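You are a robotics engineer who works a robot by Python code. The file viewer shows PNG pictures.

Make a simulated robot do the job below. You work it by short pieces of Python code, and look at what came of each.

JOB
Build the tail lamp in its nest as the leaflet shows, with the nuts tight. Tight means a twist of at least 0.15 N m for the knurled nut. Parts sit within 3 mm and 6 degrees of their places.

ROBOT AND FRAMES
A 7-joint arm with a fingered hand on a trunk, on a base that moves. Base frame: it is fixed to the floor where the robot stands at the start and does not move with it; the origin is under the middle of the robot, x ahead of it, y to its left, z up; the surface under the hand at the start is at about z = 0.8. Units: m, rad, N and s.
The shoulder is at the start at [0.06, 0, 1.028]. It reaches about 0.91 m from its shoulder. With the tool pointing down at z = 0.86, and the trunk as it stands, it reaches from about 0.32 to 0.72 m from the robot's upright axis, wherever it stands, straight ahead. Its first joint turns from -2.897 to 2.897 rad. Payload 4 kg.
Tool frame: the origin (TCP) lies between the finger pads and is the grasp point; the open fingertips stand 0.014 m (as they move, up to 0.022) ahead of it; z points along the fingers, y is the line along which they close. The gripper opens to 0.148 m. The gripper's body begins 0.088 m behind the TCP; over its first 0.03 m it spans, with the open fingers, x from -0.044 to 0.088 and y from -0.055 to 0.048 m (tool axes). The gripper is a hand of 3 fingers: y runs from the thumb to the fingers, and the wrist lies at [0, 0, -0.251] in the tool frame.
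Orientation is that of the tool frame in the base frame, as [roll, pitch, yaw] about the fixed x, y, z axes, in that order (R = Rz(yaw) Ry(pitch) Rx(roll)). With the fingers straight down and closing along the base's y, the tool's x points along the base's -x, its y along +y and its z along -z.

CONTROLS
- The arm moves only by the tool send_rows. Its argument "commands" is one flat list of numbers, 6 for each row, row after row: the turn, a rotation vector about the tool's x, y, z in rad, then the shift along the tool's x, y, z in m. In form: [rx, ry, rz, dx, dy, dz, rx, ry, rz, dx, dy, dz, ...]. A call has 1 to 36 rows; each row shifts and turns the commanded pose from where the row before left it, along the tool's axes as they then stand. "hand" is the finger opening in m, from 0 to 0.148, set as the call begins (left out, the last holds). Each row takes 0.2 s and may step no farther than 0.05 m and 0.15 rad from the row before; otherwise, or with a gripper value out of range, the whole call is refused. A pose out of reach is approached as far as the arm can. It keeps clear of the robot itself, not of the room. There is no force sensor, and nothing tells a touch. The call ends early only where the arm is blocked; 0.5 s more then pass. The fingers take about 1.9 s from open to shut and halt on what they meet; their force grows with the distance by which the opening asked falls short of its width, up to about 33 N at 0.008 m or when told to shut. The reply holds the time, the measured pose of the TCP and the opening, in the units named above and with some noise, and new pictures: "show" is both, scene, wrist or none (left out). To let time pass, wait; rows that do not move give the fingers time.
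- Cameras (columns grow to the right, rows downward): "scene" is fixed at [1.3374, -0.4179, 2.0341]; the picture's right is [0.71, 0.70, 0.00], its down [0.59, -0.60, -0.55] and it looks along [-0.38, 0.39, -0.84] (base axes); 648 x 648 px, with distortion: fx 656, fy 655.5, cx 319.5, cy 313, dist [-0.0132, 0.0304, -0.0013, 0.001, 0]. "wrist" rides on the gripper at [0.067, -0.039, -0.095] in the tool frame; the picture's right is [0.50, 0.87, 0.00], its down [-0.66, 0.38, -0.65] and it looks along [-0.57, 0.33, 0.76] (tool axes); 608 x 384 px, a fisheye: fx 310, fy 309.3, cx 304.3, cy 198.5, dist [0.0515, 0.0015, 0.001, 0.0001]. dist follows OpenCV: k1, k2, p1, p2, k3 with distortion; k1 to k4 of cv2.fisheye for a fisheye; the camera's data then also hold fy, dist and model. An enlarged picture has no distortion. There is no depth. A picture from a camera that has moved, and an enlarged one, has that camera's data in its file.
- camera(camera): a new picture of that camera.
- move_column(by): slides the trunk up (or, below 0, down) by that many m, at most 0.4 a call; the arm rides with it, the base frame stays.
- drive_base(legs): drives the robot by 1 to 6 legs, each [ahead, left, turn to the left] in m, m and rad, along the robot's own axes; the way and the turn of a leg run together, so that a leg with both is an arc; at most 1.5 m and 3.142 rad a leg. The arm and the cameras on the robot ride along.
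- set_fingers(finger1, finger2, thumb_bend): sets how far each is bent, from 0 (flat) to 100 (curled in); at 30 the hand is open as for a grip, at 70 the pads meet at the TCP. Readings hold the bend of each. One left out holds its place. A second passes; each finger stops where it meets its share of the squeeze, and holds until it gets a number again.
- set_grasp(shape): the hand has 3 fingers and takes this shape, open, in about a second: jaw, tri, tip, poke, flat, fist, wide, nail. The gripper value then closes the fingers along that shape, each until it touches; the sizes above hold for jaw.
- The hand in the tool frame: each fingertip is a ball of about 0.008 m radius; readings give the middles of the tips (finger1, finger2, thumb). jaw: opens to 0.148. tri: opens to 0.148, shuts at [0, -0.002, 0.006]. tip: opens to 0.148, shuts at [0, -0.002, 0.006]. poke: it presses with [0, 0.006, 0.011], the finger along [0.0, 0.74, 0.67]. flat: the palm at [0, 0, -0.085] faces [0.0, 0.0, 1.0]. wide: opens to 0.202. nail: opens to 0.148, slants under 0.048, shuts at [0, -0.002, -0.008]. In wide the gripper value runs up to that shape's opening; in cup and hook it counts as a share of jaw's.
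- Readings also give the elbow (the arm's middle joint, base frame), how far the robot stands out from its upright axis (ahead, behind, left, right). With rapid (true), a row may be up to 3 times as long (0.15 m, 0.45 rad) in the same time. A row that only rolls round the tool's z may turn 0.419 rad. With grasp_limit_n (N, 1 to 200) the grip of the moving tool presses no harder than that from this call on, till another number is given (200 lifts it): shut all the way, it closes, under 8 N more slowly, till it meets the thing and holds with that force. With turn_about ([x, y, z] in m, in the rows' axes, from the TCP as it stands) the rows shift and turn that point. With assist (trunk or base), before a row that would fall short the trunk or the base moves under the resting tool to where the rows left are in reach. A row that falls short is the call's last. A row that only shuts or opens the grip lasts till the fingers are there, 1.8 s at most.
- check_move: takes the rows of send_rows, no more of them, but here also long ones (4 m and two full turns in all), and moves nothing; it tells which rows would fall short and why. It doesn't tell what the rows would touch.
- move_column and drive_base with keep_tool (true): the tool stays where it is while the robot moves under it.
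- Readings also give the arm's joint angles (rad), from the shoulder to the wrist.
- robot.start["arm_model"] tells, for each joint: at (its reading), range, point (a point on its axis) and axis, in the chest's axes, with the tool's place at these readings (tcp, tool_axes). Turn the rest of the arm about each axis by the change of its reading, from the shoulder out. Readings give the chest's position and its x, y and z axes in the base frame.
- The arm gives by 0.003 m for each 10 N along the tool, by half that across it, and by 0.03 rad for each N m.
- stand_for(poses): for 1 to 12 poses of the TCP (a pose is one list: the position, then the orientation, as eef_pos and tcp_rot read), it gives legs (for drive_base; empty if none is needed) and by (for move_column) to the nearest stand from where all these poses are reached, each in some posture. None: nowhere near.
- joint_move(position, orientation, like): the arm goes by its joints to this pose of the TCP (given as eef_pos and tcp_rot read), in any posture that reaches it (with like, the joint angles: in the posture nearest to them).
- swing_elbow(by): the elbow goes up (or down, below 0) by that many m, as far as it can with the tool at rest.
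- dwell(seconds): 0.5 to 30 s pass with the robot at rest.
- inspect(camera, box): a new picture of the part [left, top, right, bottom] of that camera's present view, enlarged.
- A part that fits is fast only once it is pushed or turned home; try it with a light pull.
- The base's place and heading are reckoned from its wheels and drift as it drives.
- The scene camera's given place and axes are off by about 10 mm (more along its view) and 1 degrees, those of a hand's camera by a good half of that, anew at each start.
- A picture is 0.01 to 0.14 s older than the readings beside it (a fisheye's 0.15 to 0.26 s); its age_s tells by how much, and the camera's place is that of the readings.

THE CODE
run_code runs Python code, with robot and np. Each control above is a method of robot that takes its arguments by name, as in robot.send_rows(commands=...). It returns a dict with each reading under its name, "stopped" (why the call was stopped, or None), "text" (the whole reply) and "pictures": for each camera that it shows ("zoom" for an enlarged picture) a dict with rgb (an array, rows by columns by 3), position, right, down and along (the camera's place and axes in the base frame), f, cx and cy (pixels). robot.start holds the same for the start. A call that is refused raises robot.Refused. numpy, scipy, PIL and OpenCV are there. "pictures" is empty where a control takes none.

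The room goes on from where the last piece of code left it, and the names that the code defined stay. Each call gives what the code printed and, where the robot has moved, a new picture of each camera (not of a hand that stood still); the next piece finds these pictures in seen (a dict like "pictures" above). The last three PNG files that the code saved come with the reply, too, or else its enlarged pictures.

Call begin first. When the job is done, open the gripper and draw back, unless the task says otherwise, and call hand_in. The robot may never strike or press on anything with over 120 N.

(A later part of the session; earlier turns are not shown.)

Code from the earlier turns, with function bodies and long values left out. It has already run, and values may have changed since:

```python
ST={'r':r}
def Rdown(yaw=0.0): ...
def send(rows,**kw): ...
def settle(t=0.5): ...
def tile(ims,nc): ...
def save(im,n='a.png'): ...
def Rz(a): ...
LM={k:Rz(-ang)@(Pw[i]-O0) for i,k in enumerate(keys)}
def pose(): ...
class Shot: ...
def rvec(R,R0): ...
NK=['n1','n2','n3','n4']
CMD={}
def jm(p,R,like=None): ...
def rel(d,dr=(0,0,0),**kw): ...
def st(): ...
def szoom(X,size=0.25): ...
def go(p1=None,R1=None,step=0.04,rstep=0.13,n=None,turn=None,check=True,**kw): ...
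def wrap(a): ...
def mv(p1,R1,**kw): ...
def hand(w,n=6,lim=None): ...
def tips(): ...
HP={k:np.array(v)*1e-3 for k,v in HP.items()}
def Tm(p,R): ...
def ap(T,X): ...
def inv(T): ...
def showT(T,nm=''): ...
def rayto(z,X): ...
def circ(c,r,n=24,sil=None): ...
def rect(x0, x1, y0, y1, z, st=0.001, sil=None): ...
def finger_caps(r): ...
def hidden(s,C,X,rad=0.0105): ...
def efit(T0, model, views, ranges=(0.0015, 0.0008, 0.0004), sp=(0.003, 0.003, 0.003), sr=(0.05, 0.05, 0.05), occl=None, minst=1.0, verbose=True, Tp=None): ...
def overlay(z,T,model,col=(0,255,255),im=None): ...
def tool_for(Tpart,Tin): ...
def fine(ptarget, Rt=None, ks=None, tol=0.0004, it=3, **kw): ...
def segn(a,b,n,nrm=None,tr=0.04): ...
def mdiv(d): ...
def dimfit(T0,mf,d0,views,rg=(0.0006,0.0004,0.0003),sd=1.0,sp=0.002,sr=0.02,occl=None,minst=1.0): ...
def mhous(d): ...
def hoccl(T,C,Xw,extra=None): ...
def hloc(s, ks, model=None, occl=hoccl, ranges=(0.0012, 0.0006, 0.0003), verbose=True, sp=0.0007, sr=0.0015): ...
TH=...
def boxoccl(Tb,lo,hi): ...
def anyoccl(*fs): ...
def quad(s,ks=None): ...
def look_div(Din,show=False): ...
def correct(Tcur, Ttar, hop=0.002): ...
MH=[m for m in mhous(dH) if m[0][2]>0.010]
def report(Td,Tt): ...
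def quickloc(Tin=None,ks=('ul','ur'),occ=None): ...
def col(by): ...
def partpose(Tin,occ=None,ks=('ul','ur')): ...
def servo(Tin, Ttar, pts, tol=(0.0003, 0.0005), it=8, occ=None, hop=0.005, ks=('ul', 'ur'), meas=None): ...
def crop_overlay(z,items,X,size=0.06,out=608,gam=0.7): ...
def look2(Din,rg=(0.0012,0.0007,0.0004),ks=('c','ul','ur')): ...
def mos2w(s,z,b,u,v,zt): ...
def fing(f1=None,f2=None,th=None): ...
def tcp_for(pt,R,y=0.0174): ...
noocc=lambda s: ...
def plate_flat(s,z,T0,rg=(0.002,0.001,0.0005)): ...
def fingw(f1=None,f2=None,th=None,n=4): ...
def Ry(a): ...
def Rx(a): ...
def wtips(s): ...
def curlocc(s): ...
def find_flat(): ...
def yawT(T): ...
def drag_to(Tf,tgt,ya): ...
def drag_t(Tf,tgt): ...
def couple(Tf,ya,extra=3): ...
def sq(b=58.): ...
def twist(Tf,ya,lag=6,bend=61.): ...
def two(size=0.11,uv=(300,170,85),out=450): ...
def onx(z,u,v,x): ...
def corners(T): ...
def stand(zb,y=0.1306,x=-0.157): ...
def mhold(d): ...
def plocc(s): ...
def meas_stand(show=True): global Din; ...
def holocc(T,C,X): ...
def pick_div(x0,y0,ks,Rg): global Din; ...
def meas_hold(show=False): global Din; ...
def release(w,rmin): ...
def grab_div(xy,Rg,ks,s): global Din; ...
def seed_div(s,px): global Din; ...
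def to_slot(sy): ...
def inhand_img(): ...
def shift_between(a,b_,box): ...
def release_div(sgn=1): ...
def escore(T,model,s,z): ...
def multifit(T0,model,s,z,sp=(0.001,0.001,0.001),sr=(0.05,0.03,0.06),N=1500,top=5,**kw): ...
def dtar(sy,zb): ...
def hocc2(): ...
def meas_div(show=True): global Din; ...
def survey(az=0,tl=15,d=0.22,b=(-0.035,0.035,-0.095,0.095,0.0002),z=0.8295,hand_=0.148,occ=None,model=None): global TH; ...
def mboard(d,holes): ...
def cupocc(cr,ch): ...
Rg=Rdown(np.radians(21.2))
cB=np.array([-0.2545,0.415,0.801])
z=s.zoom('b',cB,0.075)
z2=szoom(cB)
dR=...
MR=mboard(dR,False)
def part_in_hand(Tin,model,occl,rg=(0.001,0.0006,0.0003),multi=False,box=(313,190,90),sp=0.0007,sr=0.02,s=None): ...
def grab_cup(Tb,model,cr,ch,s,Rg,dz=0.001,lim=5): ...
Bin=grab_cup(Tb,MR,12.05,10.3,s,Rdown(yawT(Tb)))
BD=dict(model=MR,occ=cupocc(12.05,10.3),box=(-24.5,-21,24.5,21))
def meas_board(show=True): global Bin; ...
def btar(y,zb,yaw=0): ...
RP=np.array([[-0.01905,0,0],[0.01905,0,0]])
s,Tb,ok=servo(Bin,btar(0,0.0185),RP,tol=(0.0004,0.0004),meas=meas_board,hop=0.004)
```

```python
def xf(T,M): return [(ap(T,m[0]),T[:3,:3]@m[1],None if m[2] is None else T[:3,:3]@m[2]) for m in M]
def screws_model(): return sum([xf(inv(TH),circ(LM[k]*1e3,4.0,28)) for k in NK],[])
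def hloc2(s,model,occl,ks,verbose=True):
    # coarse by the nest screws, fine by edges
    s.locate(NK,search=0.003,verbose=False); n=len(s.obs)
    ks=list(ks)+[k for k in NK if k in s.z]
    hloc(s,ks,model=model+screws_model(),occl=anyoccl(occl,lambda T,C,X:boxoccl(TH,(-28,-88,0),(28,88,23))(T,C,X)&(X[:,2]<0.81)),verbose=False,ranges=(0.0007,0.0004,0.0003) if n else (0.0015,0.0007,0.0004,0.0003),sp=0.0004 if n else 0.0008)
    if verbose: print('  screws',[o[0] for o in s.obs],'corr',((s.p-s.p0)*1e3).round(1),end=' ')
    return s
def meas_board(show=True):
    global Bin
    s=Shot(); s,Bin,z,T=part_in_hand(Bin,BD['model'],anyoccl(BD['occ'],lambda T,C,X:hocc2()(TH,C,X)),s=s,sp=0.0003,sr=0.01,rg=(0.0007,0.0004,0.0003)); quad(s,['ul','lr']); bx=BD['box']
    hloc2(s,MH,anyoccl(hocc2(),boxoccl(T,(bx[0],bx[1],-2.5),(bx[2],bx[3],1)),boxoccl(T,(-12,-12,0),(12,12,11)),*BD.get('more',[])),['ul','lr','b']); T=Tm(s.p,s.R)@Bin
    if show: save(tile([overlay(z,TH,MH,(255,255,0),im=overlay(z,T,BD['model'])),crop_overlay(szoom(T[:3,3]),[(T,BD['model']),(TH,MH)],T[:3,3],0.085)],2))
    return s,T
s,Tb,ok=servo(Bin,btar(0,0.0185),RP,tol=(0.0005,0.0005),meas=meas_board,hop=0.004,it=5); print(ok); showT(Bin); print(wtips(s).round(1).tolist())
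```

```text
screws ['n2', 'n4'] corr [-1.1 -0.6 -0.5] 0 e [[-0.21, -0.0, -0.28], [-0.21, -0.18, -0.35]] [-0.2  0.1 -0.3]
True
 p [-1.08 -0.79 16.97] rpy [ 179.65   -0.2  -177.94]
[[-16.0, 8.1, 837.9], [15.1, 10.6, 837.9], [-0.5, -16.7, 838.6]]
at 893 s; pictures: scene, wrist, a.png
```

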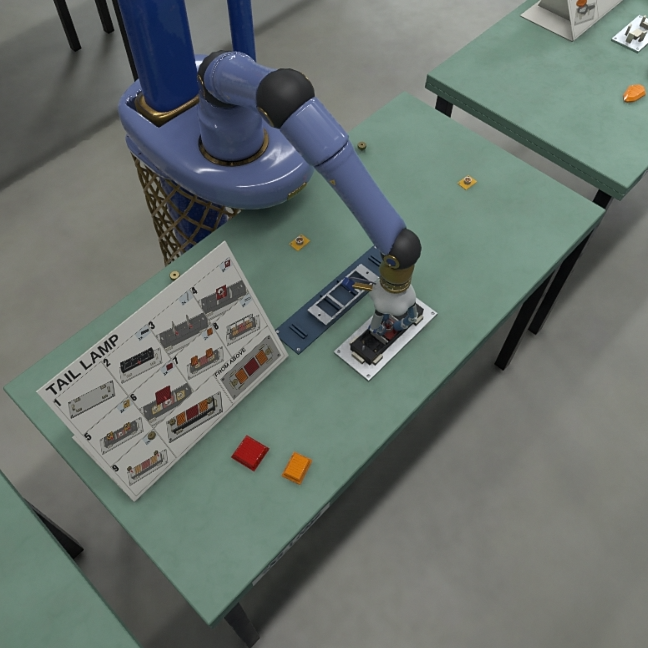

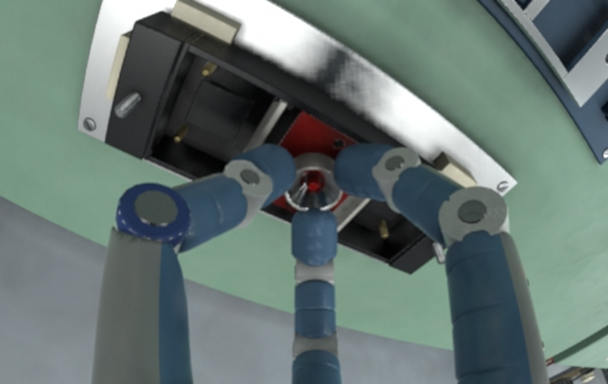

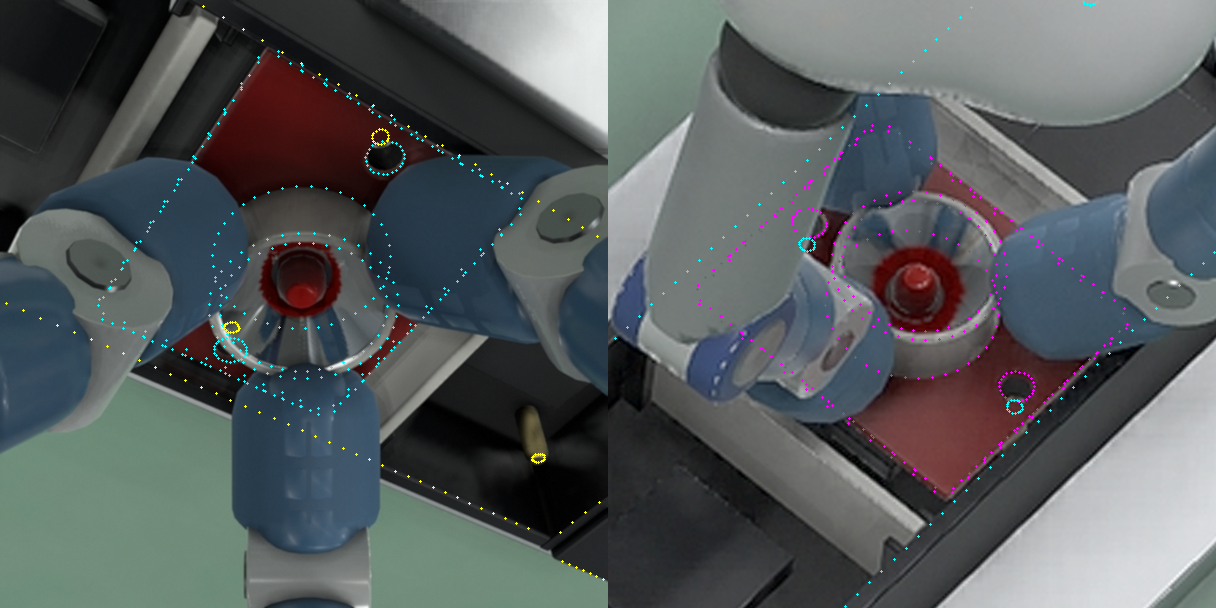

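```python
def rep(T,Tt,pts): print((1e3*(ap(T,pts)-ap(Tt,pts))).round(2).tolist(),'bottom z',round((T[2,3]-TH[2,3]-0.0013)*1e3,1))
col(-0.004); s,Tb=meas_board(False); rep(Tb,btar(0,0.014),RP); showT(Bin); st()
col(-0.003); s,Tb=meas_board(); rep(Tb,btar(0,0.014),RP); showT(Bin); st()
```

```text
screws ['n4'] corr [ 0.7  0.  -0.3] [[-0.1, 0.06, 1.04], [-0.11, -0.1, 0.96]] bottom z 15.0
 p [-1.1  -0.83 16.95] rpy [ 179.6    -0.18 -178.  ]
t 894.5 p [ -1.3   1.3 841.3] err [ 0.1  0.4 -0. ] [ 6. -3.  4.] w 0.0221 q [0.339, 0.967, 0.38, 1.51, -0.457, 0.754, -1.393] chest 1.1413
  screws ['n4'] corr [ 0.9  0.4 -0.6] [[0.24, 0.13, -2.28], [0.23, 0.06, -2.65]] bottom z 11.5
 p [-1.08 -0.66 17.06] rpy [-179.16   -0.58 -178.14]
t 895.8 p [ -1.9   1.1 838.1] err [-0.5  0.2 -0.2] [ 6. -1.  4.] w 0.0216 q [0.339, 0.969, 0.379, 1.508, -0.459, 0.754, -1.393] chest 1.1393
at 896 s; pictures: scene, wrist, a.png
```

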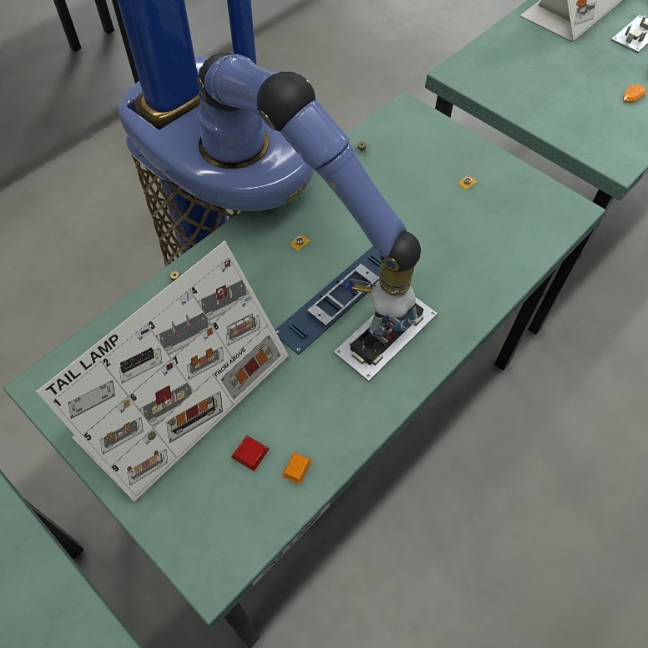

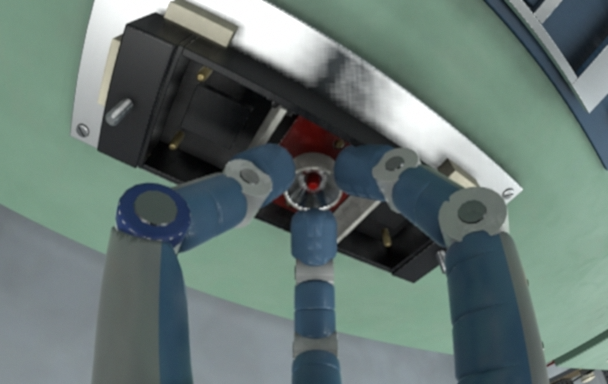

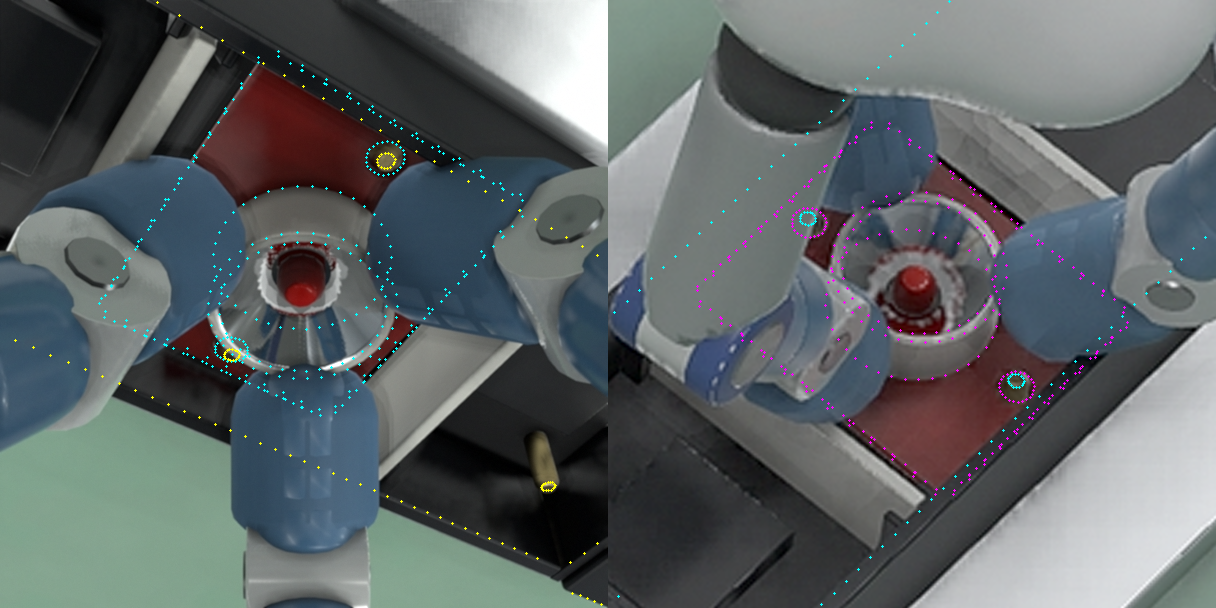

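```python
def seated_check(model,occ,T0,s=None,box=(313,175,90)):
    s=Shot(); z=s.zuv('b',*box); quad(s,['ul','lr']); hloc2(s,MH,anyoccl(hocc2(),boxoccl(T0,(-24,-21,-2),(24,21,11))),['ul','lr'],verbose=False)
    z2=szoom(T0[:3,3]); z2['wr']=False
    T=efit(T0,model,[(s,z),(s,z2)],ranges=(0.0015,0.0008,0.0004),occl=anyoccl(occ,lambda T,C,X:hocc2()(TH,C,X)),verbose=False); showT(inv(TH)@T,'in housing')
    return [crop_overlay(z,[(T,model)],T[:3,3],0.07,out=450),crop_overlay(z2,[(T,model)],T[:3,3],0.08,out=450)]
hand(0.028,6); st()
save(tile(seated_check(MR,BD['occ'],btar(0,0.0067)),2))
```

```text
w 0.0263 [64.0, 63.0, 62.0] r [19.6 19.5 21.7] z [5.4 6.2 6.3]
t 898.0 p [  0.6   1.9 838.3] err [ 2.  1. -0.] [ 3. -3. -5.] w 0.0263 q [0.335, 0.965, 0.379, 1.508, -0.456, 0.756, -1.384] chest 1.1393
in housing p [-0.15 -0.03  9.14] rpy [-0.55 -0.3  -0.31]
at 899 s; pictures: scene, wrist, a.png
```

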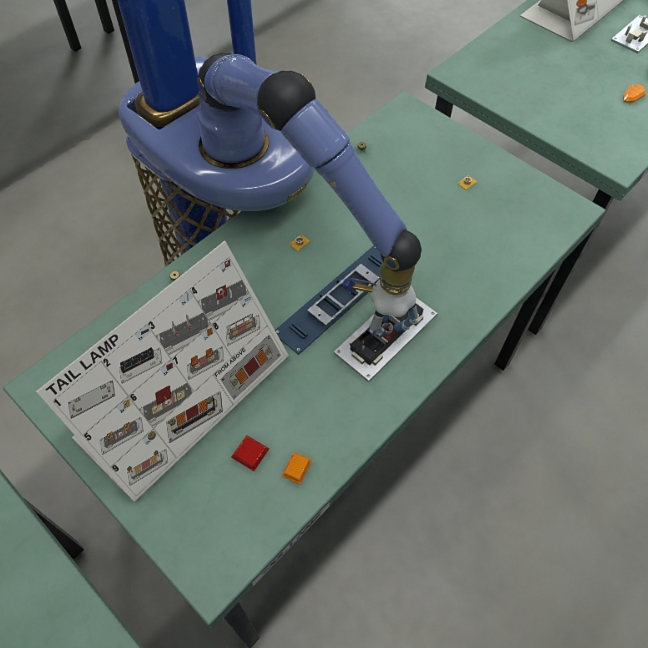

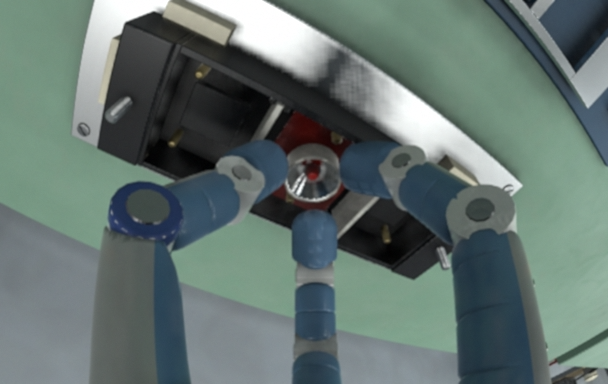

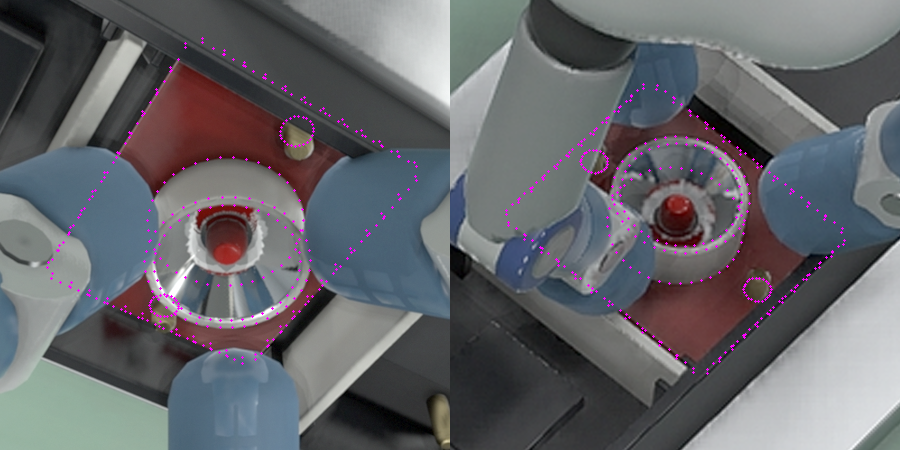

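```python
import inspect as _i
print(tips())
print(pose())
```

```text
w 0.0263 [64.0, 63.0, 62.0] r [19.6 19.5 21.7] z [5.4 6.2 6.3]
[[ 17.7   8.5   5.4]
 [-17.3   9.    6.2]
 [  0.3 -21.7   6.3]]
(array([0.00064033, 0.00191548, 0.8384    ]), array([[-0.99974477, -0.02250423,  0.00198616],
       [-0.022503  ,  0.99974657,  0.00063751],
       [-0.002     ,  0.00059265, -0.99999782]]))
at 899 s; pictures: none, as the robot has not moved
```

```python
print(dR)
rel([0,0,0.012],step=0.003); tips(); st()
ims=seated_check(MR,cupocc(dR[4],dR[6]),TH@Tm([0,0,0.009],np.eye(3)))
save(tile(ims,2))
```

```text
[23.44937139 20.0540141   1.3         2.39070106 12.04613756 10.64451583 10.28057192 19.04864747  0.        ]
w 0.0274 [64.0, 63.0, 62.0] r [20.3 21.5 22.2] z [6.4 5.7 5.3]
t 900.1 p [ -0.4   1.1 849. ] err [ 1.   0.3 -1.3] [ 3. -3. -5.] w 0.0274 q [0.342, 0.944, 0.386, 1.515, -0.45, 0.771, -1.389] chest 1.1393
in housing p [0.91 0.79 7.74] rpy [ 4.87 -1.46  0.8 ]
at 901 s; pictures: scene, wrist, a.png
```

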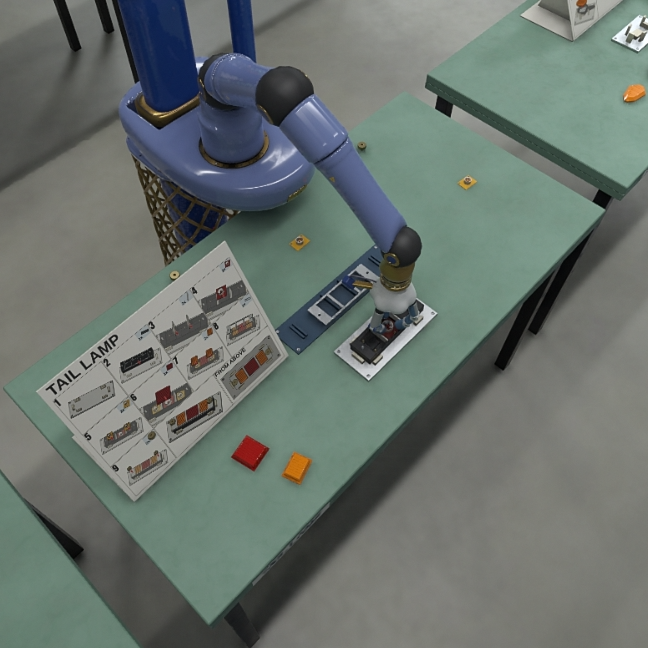

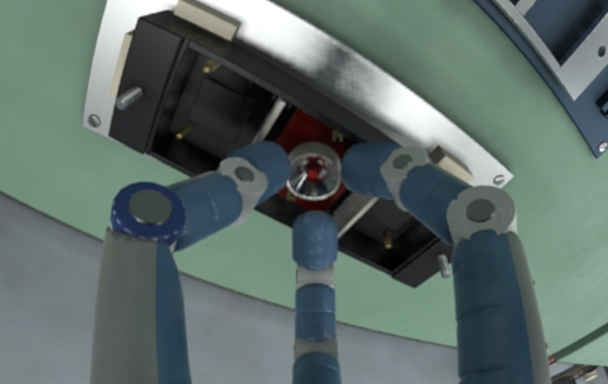

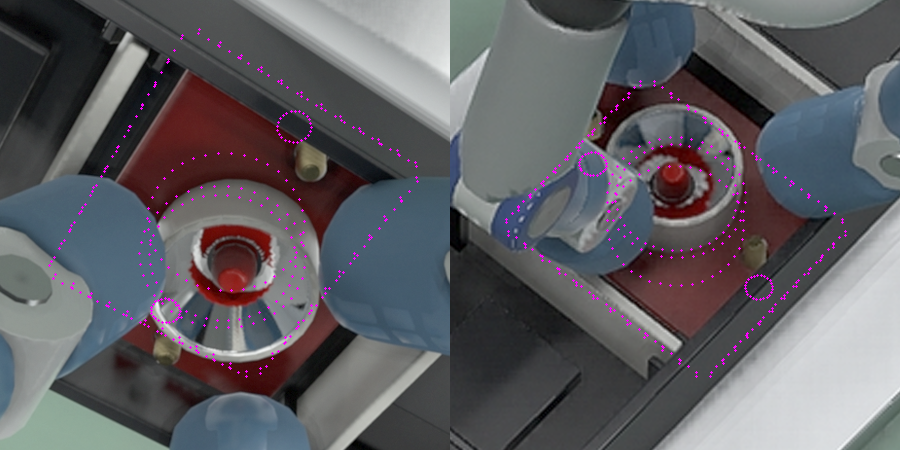

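```python
showT(TH,'TH')
z2=szoom([0,0,0.82],0.24)
a=overlay(z2,TH,MH)
save(a)
print(z2['rgb'].shape)
```

```text
TH p [  0.36   0.5  807.49] rpy [-0.    0.    0.01]
(648, 648, 3)
at 901 s; pictures: a.png
```

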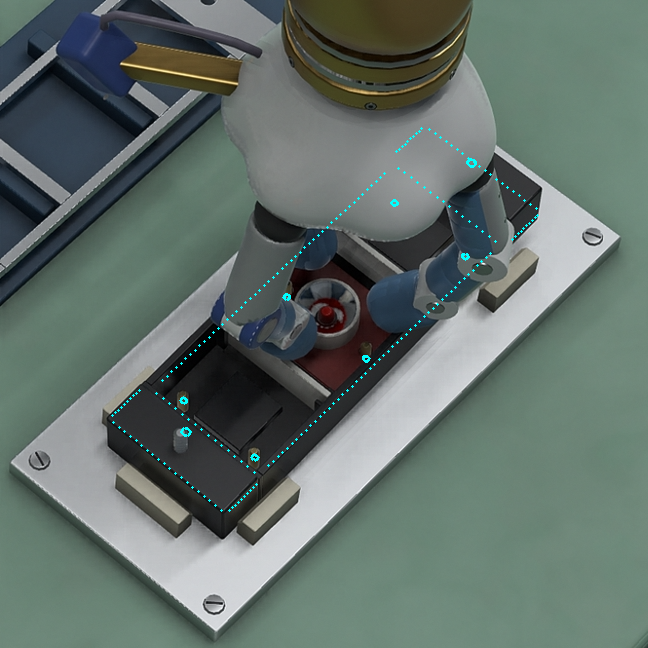

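```python
rel([0,0,-0.006],step=0.002); tips(); st()
za=szoom([0,0,0.82],0.24); a=overlay(za,TH,MH)
rel([0,0,-0.005],step=0.002); tips(); st()
zb=szoom([0,0,0.82],0.24); b=overlay(zb,TH,MH)
save(tile([a,b],2))
```

```text
w 0.0263 [64.0, 63.0, 63.0] r [20.3 21.3 21.2] z [6.4 6.  6.1]
t 902.4 p [ -1.    2.1 843.6] err [ 0.4  1.3 -0.7] [ 4. -2. -5.] w 0.0263 q [0.339, 0.955, 0.38, 1.513, -0.452, 0.761, -1.388] chest 1.1393
w 0.0258 [64.0, 63.0, 63.0] r [18.7 23.  21.2] z [6.2 6.9 6.1]
t 903.5 p [ -2.    0.8 840.4] err [-0.6 -0.1  1.1] [ 4. -2. -5.] w 0.0258 q [0.339, 0.962, 0.379, 1.513, -0.456, 0.754, -1.386] chest 1.1393
at 903 s; pictures: scene, wrist, a.png
```

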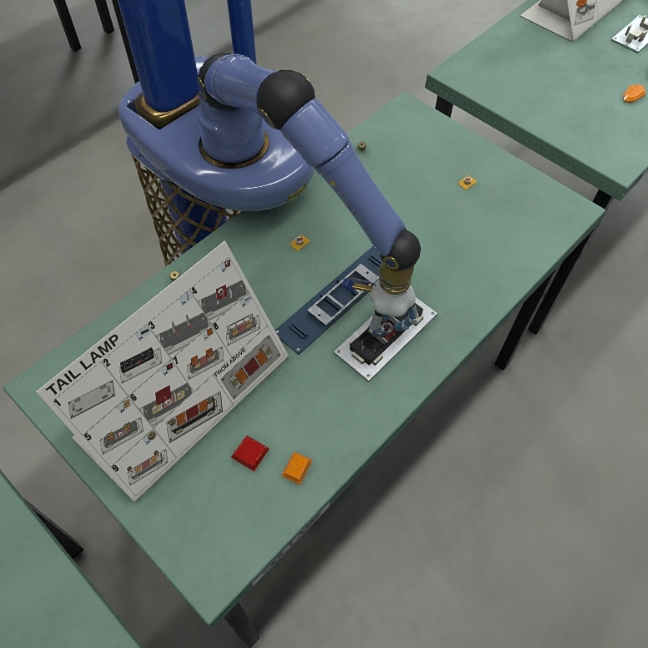

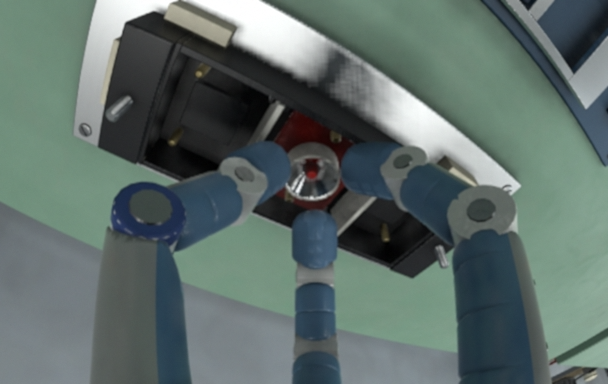

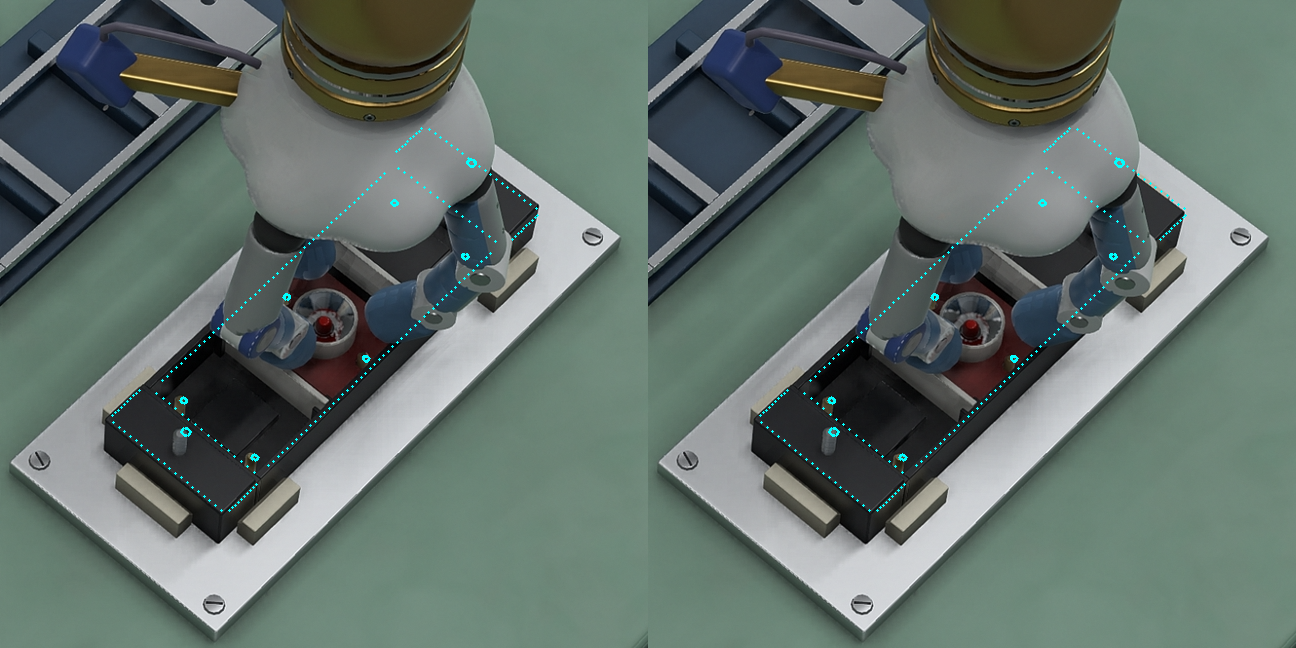

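```python
rel([0.0018,0,0.001],hand=0.019); send([[0]*6]*5); tips(); st()
za=szoom([0,0,0.82],0.24); a=overlay(za,TH,MH)
rel([0,0,0.005],step=0.002); tips(); st()
zb=szoom([0,0,0.82],0.24); b=overlay(zb,TH,MH)
save(tile([a,b],2))
```

```text
w 0.0198 [65.0, 65.0, 65.0] r [17.3 15.4 17.1] z [4.6 5.3 5.4]
t 905.3 p [ -0.6   1.4 840.5] err [-1.   0.6  0.2] [ 4. -2. -5.] w 0.0198 q [0.337, 0.965, 0.379, 1.504, -0.454, 0.759, -1.386] chest 1.1393
w 0.0198 [65.0, 65.0, 65.0] r [17.3 15.4 17.1] z [4.6 5.3 5.4]
t 906.2 p [  0.5   2.3 844.5] err [ 0.1  1.4 -0.8] [ 4. -2. -5.] w 0.0198 q [0.339, 0.955, 0.382, 1.506, -0.452, 0.768, -1.389] chest 1.1393
at 906 s; pictures: scene, wrist, a.png
```

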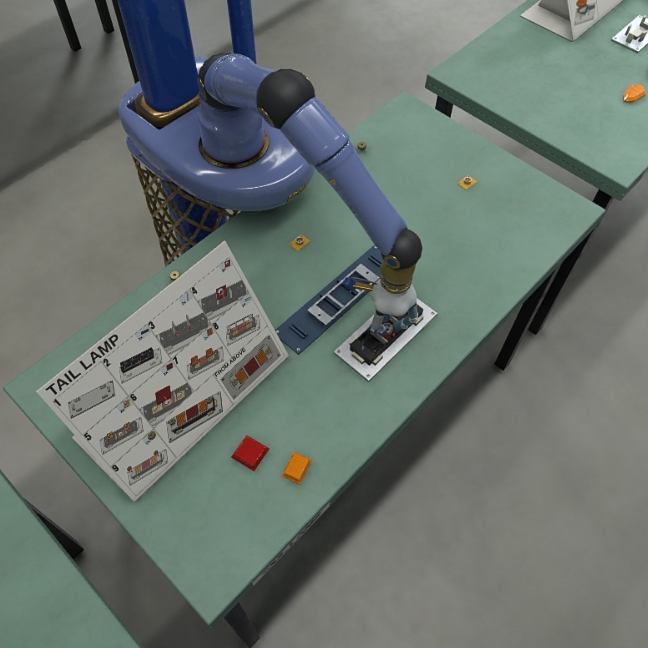

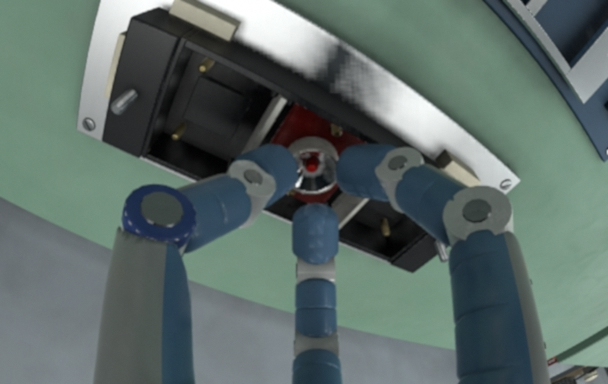

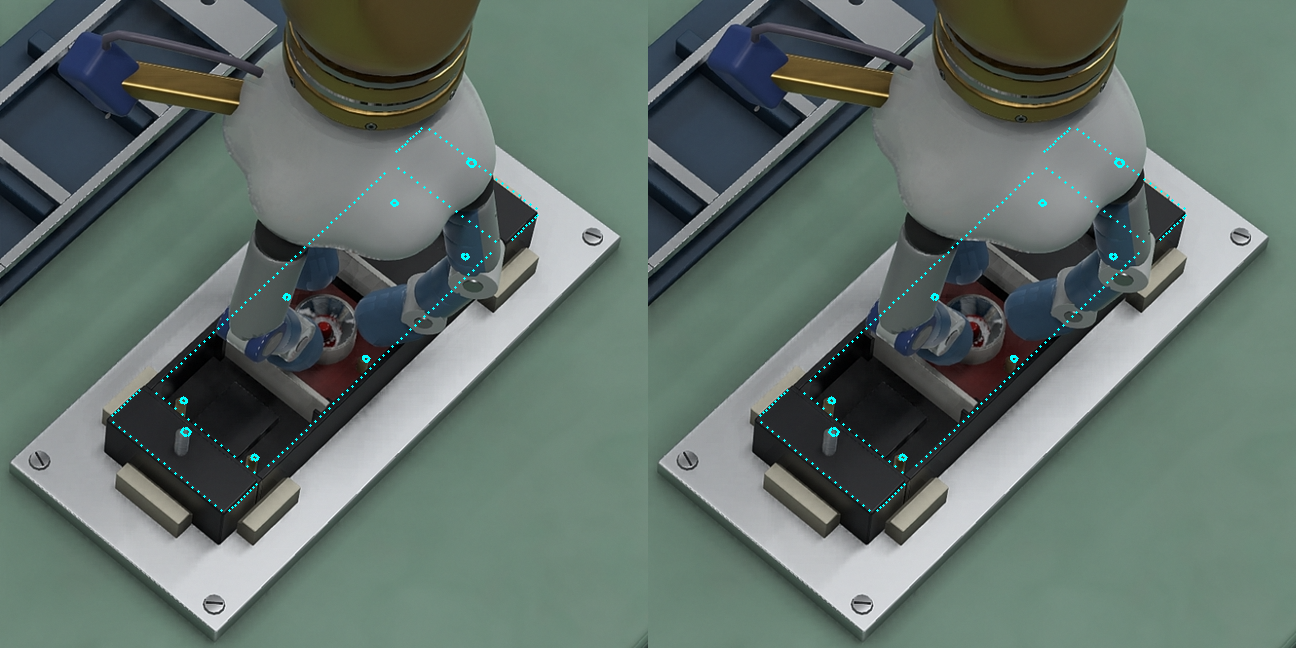

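```python
rel([0,0,0.012],step=0.004); rel([0,0,0.04])
col(1.1515-ST['r']['chest position'][2])
s=survey()
z=s.zoom('c',[0,0,0.817],0.07); z2=szoom([0,0,0.817],0.08); z2['wr']=False
T=efit(TH@Tm([0,0,0.0085],np.eye(3)),MR,[(s,s.z['c']),(s,z2)],ranges=(0.0015,0.0008,0.0004),occl=anyoccl(cupocc(dR[4],dR[6]),lambda T,C,X:hocc2()(TH,C,X)),verbose=False); showT(inv(TH)@T,'in housing')
save(tile([overlay(s.z['c'],T,MR),overlay(z2,T,MR)],2),'b.png')
```

```text
loc ['n1', 'n2', 'n3', 'n4'] rms 0.04 corr [ 1.3  0.4 -0.4 -0.2  0.3 -2.2]
efit n 351 med 0.022 sd [0.02 0.02 0.02 0.2  0.2  0.38]
housing p [ -0.05  -0.49 807.49] rpy [-0.    0.   -0.02]
in housing p [ 0.35 -0.31  8.88] rpy [-0.43 -0.36 -0.13]
at 912 s; pictures: scene, wrist, a.png, b.png
```

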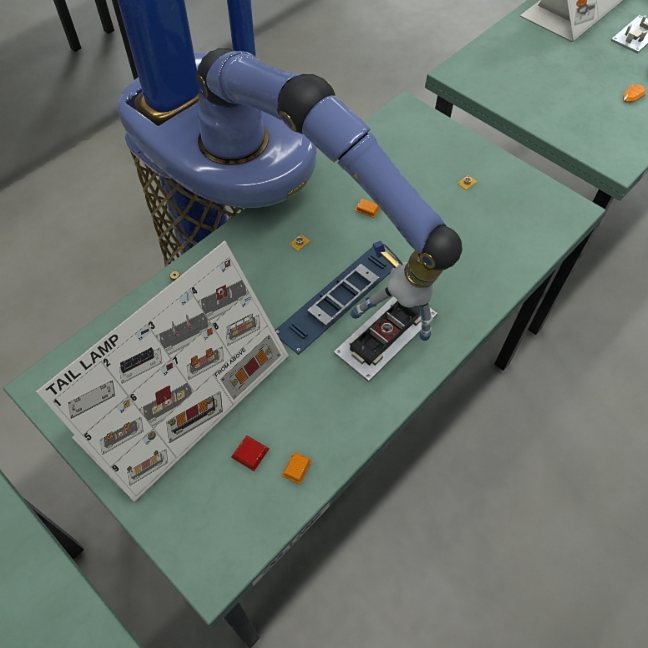

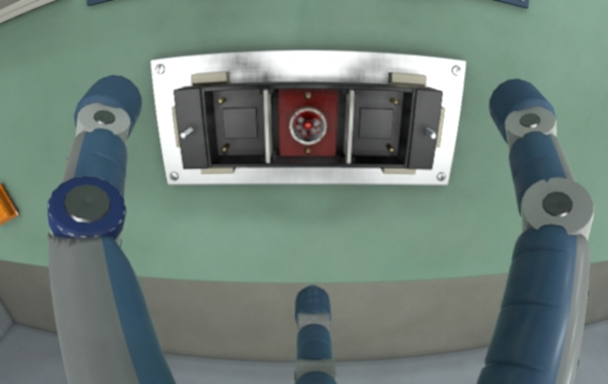

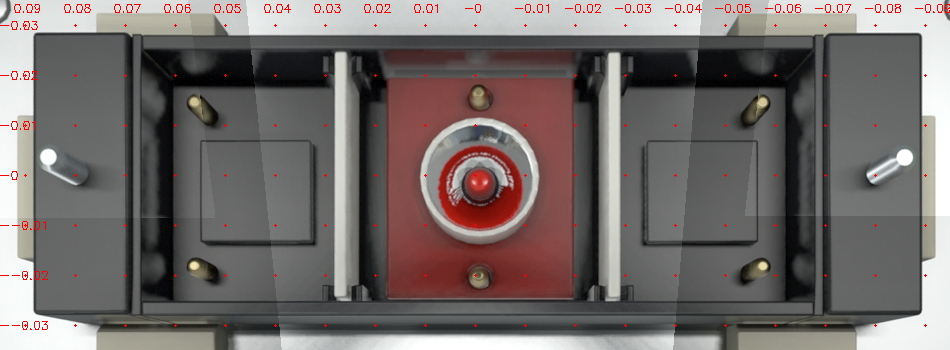

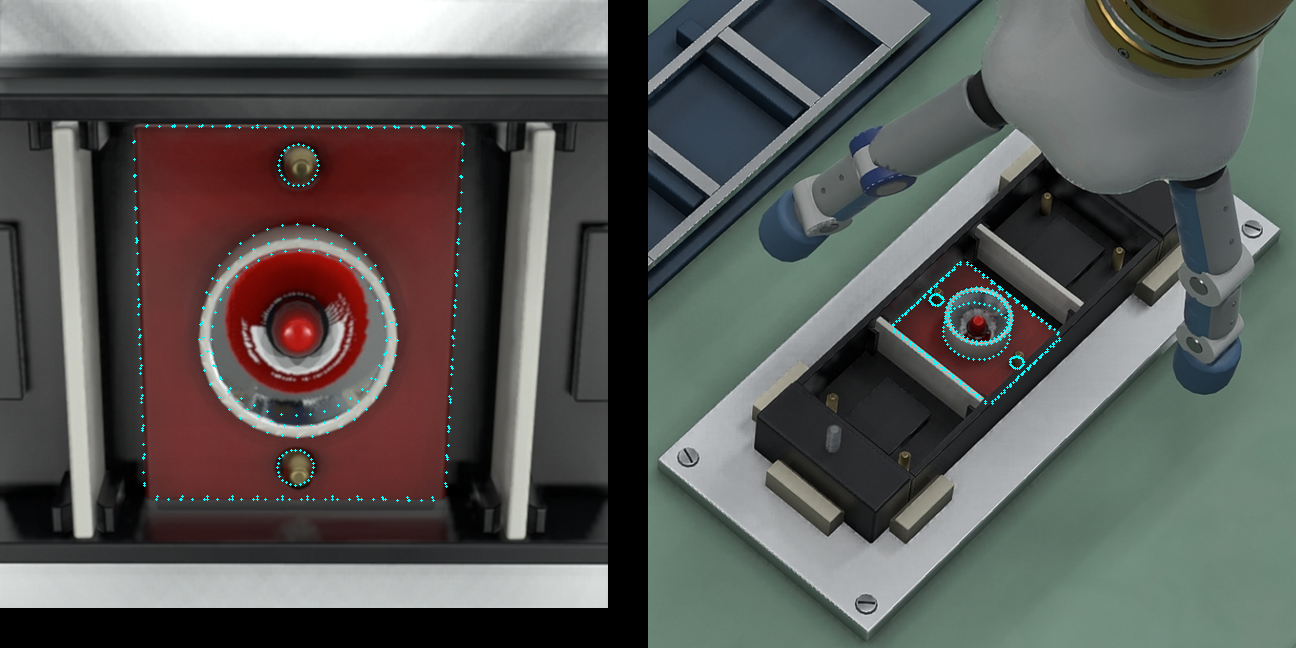

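```python
Rg=Rdown(np.radians(84.4))
rel([0,0,0.04]); 
mv(np.array([-0.1445,0.484,0.875]),Rg,hand=0.06); settle(); st()
s=Shot(); z=s.zoom('b',[-0.1445,0.484,0.803],0.07); z2=szoom([-0.1445,0.484,0.803],0.08); z2['wr']=False
dY=np.array([21,15,1.5,2.4,9,7.6,10,17,11.]); MY=mboard(dY,True)
T0=Tm([-0.1443,0.4822,0.801],Rz(np.radians(84.4)))
save(tile([overlay(s.z['b'],T0,MY),crop_overlay(z2,[(T0,MY)],T0[:3,3],0.07)],2))
```

```text
t 916.8 p [-143.8  484.6  875. ] err [0.7 0.6 0. ] [ 2.  1. -2.] w 0.0591 q [-0.473, 1.112, 0.698, 1.274, -0.745, 1.012, -1.778] chest 1.1505
at 917 s; pictures: scene, wrist, a.png
```

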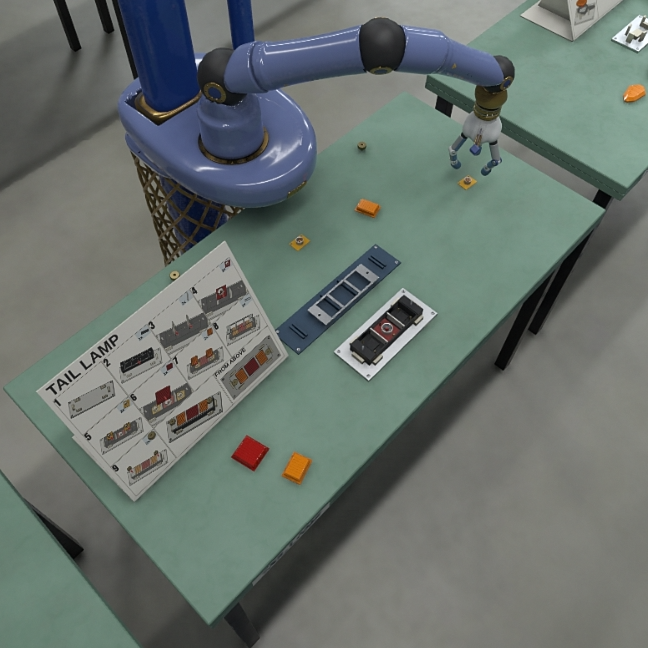

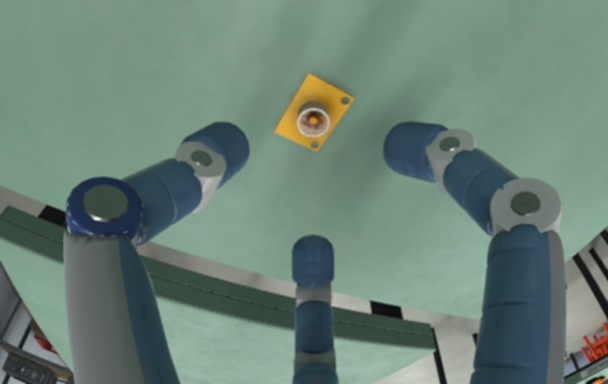

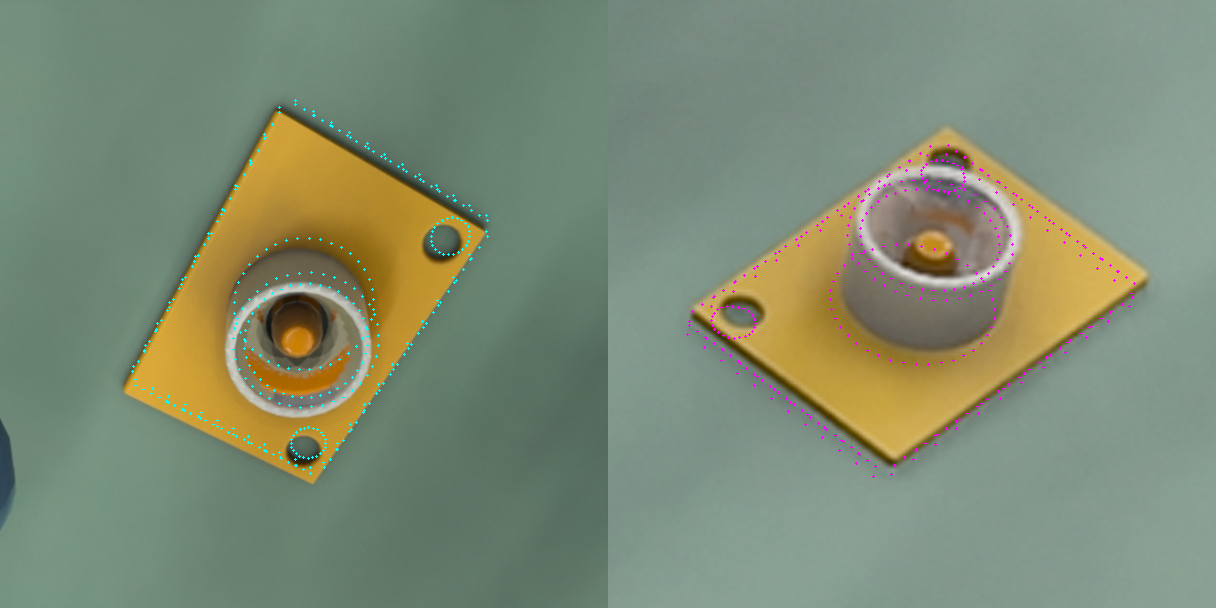

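```python
dY=np.array([21,15,1.5,2.4,8.5,7.4,10.3,17,11.]); MY=mboard(dY,True)
T=efit(T0,MY,[(s,s.z['b'])],ranges=(0.002,0.001,0.0005),sp=(0.002,0.002,0.00005),sr=(0.001,0.001,0.03),occl=cupocc(8.5,10.3)); showT(T,'a')
go(np.array([T[0,3],T[1,3],0.85]),Rg); settle()
s2=Shot(); s2.zoom('b',T[:3,3]+[0,0,0.003],0.065)
T2=efit(T,MY,[(s2,s2.z['b'])],ranges=(0.002,0.001,0.0005),sp=(0.002,0.002,0.00005),sr=(0.001,0.001,0.03),occl=cupocc(8.5,10.3)); showT(T2,'b')
T2,dY=dimfit(T2,lambda d:mboard(d,True),dY,[(s2,s2.z['b'])],sd=0.5,sp=np.array([0.001,0.001,0.0002]),sr=0.005,occl=cupocc(8.5,10.3)); showT(T2,'c'); MY=mboard(dY,True)
T1,d1=dimfit(T,lambda d:mboard(d,True),dY,[(s,s.z['b'])],sd=0.5,sp=np.array([0.001,0.001,0.0002]),sr=0.005,occl=cupocc(8.5,10.3)); showT(T1,'d')
save(tile([overlay(s2.z['b'],T2,MY),overlay(s.z['b'],T1,MY)],2))
```

```text
efit n 223 med 0.084 sd [0.03 0.04 0.05 0.96 0.99 1.76]
a p [-143.98  483.72  801.02] rpy [-0.   -0.01 85.08]
efit n 216 med 0.164 sd [0.03 0.05 0.05 0.98 0.99 1.94]
b p [-143.67  483.69  801.04] rpy [-0.   -0.02 85.12]
dimfit n 224 d [21.1  15.11  0.2   2.4   9.06  7.91 10.37 17.12 11.08] sd [0.05 0.03 0.16 0.03 0.04 0.04 0.1  0.05 0.05]
c p [-143.61  483.58  801.05] rpy [-0.2  -0.12 85.04]
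dimfit n 224 d [21.05 15.06  0.02  2.4   9.04  7.9  10.37 17.07 11.06] sd [0.05 0.03 0.17 0.02 0.03 0.03 0.12 0.05 0.04]
d p [-143.94  483.69  801.02] rpy [-0.16 -0.06 85.03]
at 919 s; pictures: scene, wrist, a.png
```

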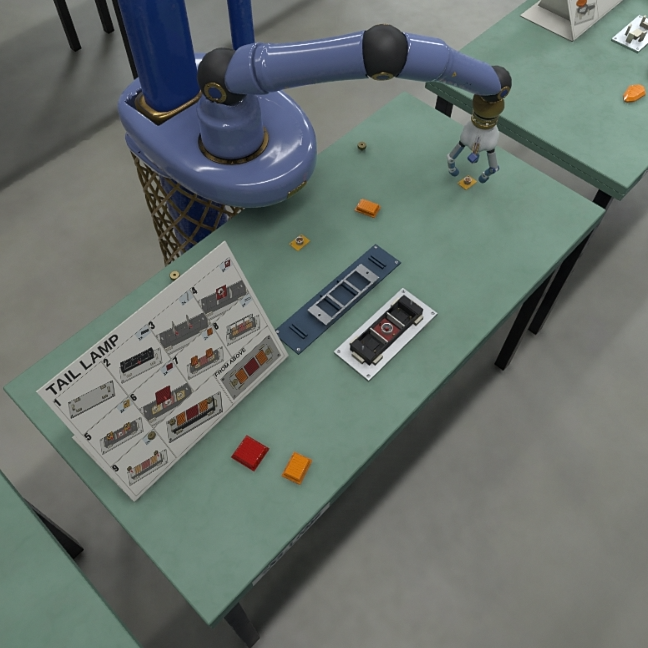

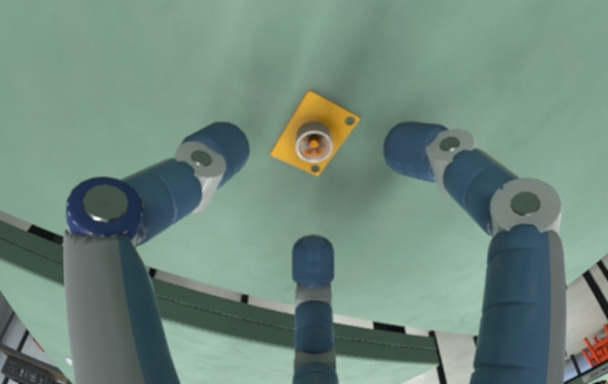

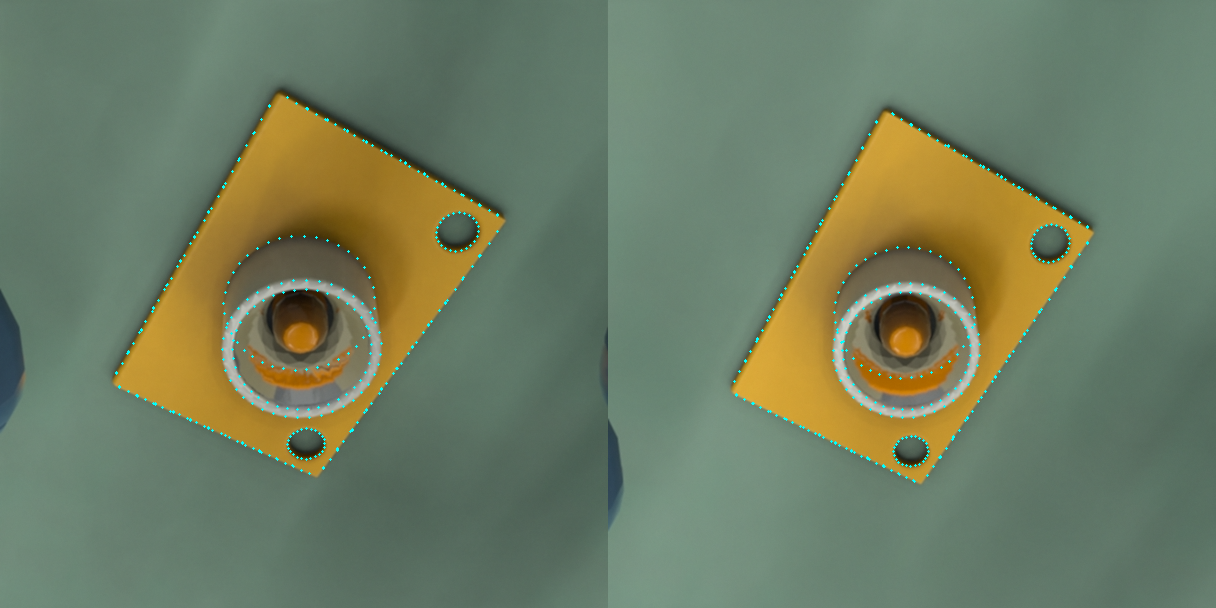

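```python
dY=np.array([21.03,15.03,0.02,2.4,9.02,7.87,10.35,17.0,11.0]); MY=mboard(dY,True)
Rg=Rdown(np.radians(85.05))
Bin=grab_cup(T2,MY,9.02,10.35,s2,Rg,dz=0.002,lim=5); st()
```

```text
before p [ 0.31  0.14 29.57] rpy [-179.9     0.36 -179.97]
down p [ 0.91  0.32 18.96] rpy [-179.81    0.44  179.99]
w 0.0133 [69.0, 69.0, 67.0] r [11.6 10.8 10.5] z [4.3 3.5 4.4]
scores [6.14, 6.14, 6.13, 6.13, 6.13]
shut p [ 0.64 -0.38 20.2 ] rpy [-179.76    0.86  179.89]
w 0.0127 [69.0, 70.0, 67.0] r [10.7 10.5  9.4] z [3.5 3.6 4.1]
scores [6.4, 6.38, 6.37, 6.37, 6.36]
lifted p [ 1.3  -2.11 18.48] rpy [-179.21    3.67 -178.03]
t 929.4 p [-143.   483.8  832.6] err [0.8 0.5 1.2] [-2. -5. -2.] w 0.0127 q [-0.501, 1.19, 0.658, 1.248, -0.777, 0.956, -1.78] chest 1.1505
at 929 s; pictures: scene, wrist, a.png
```

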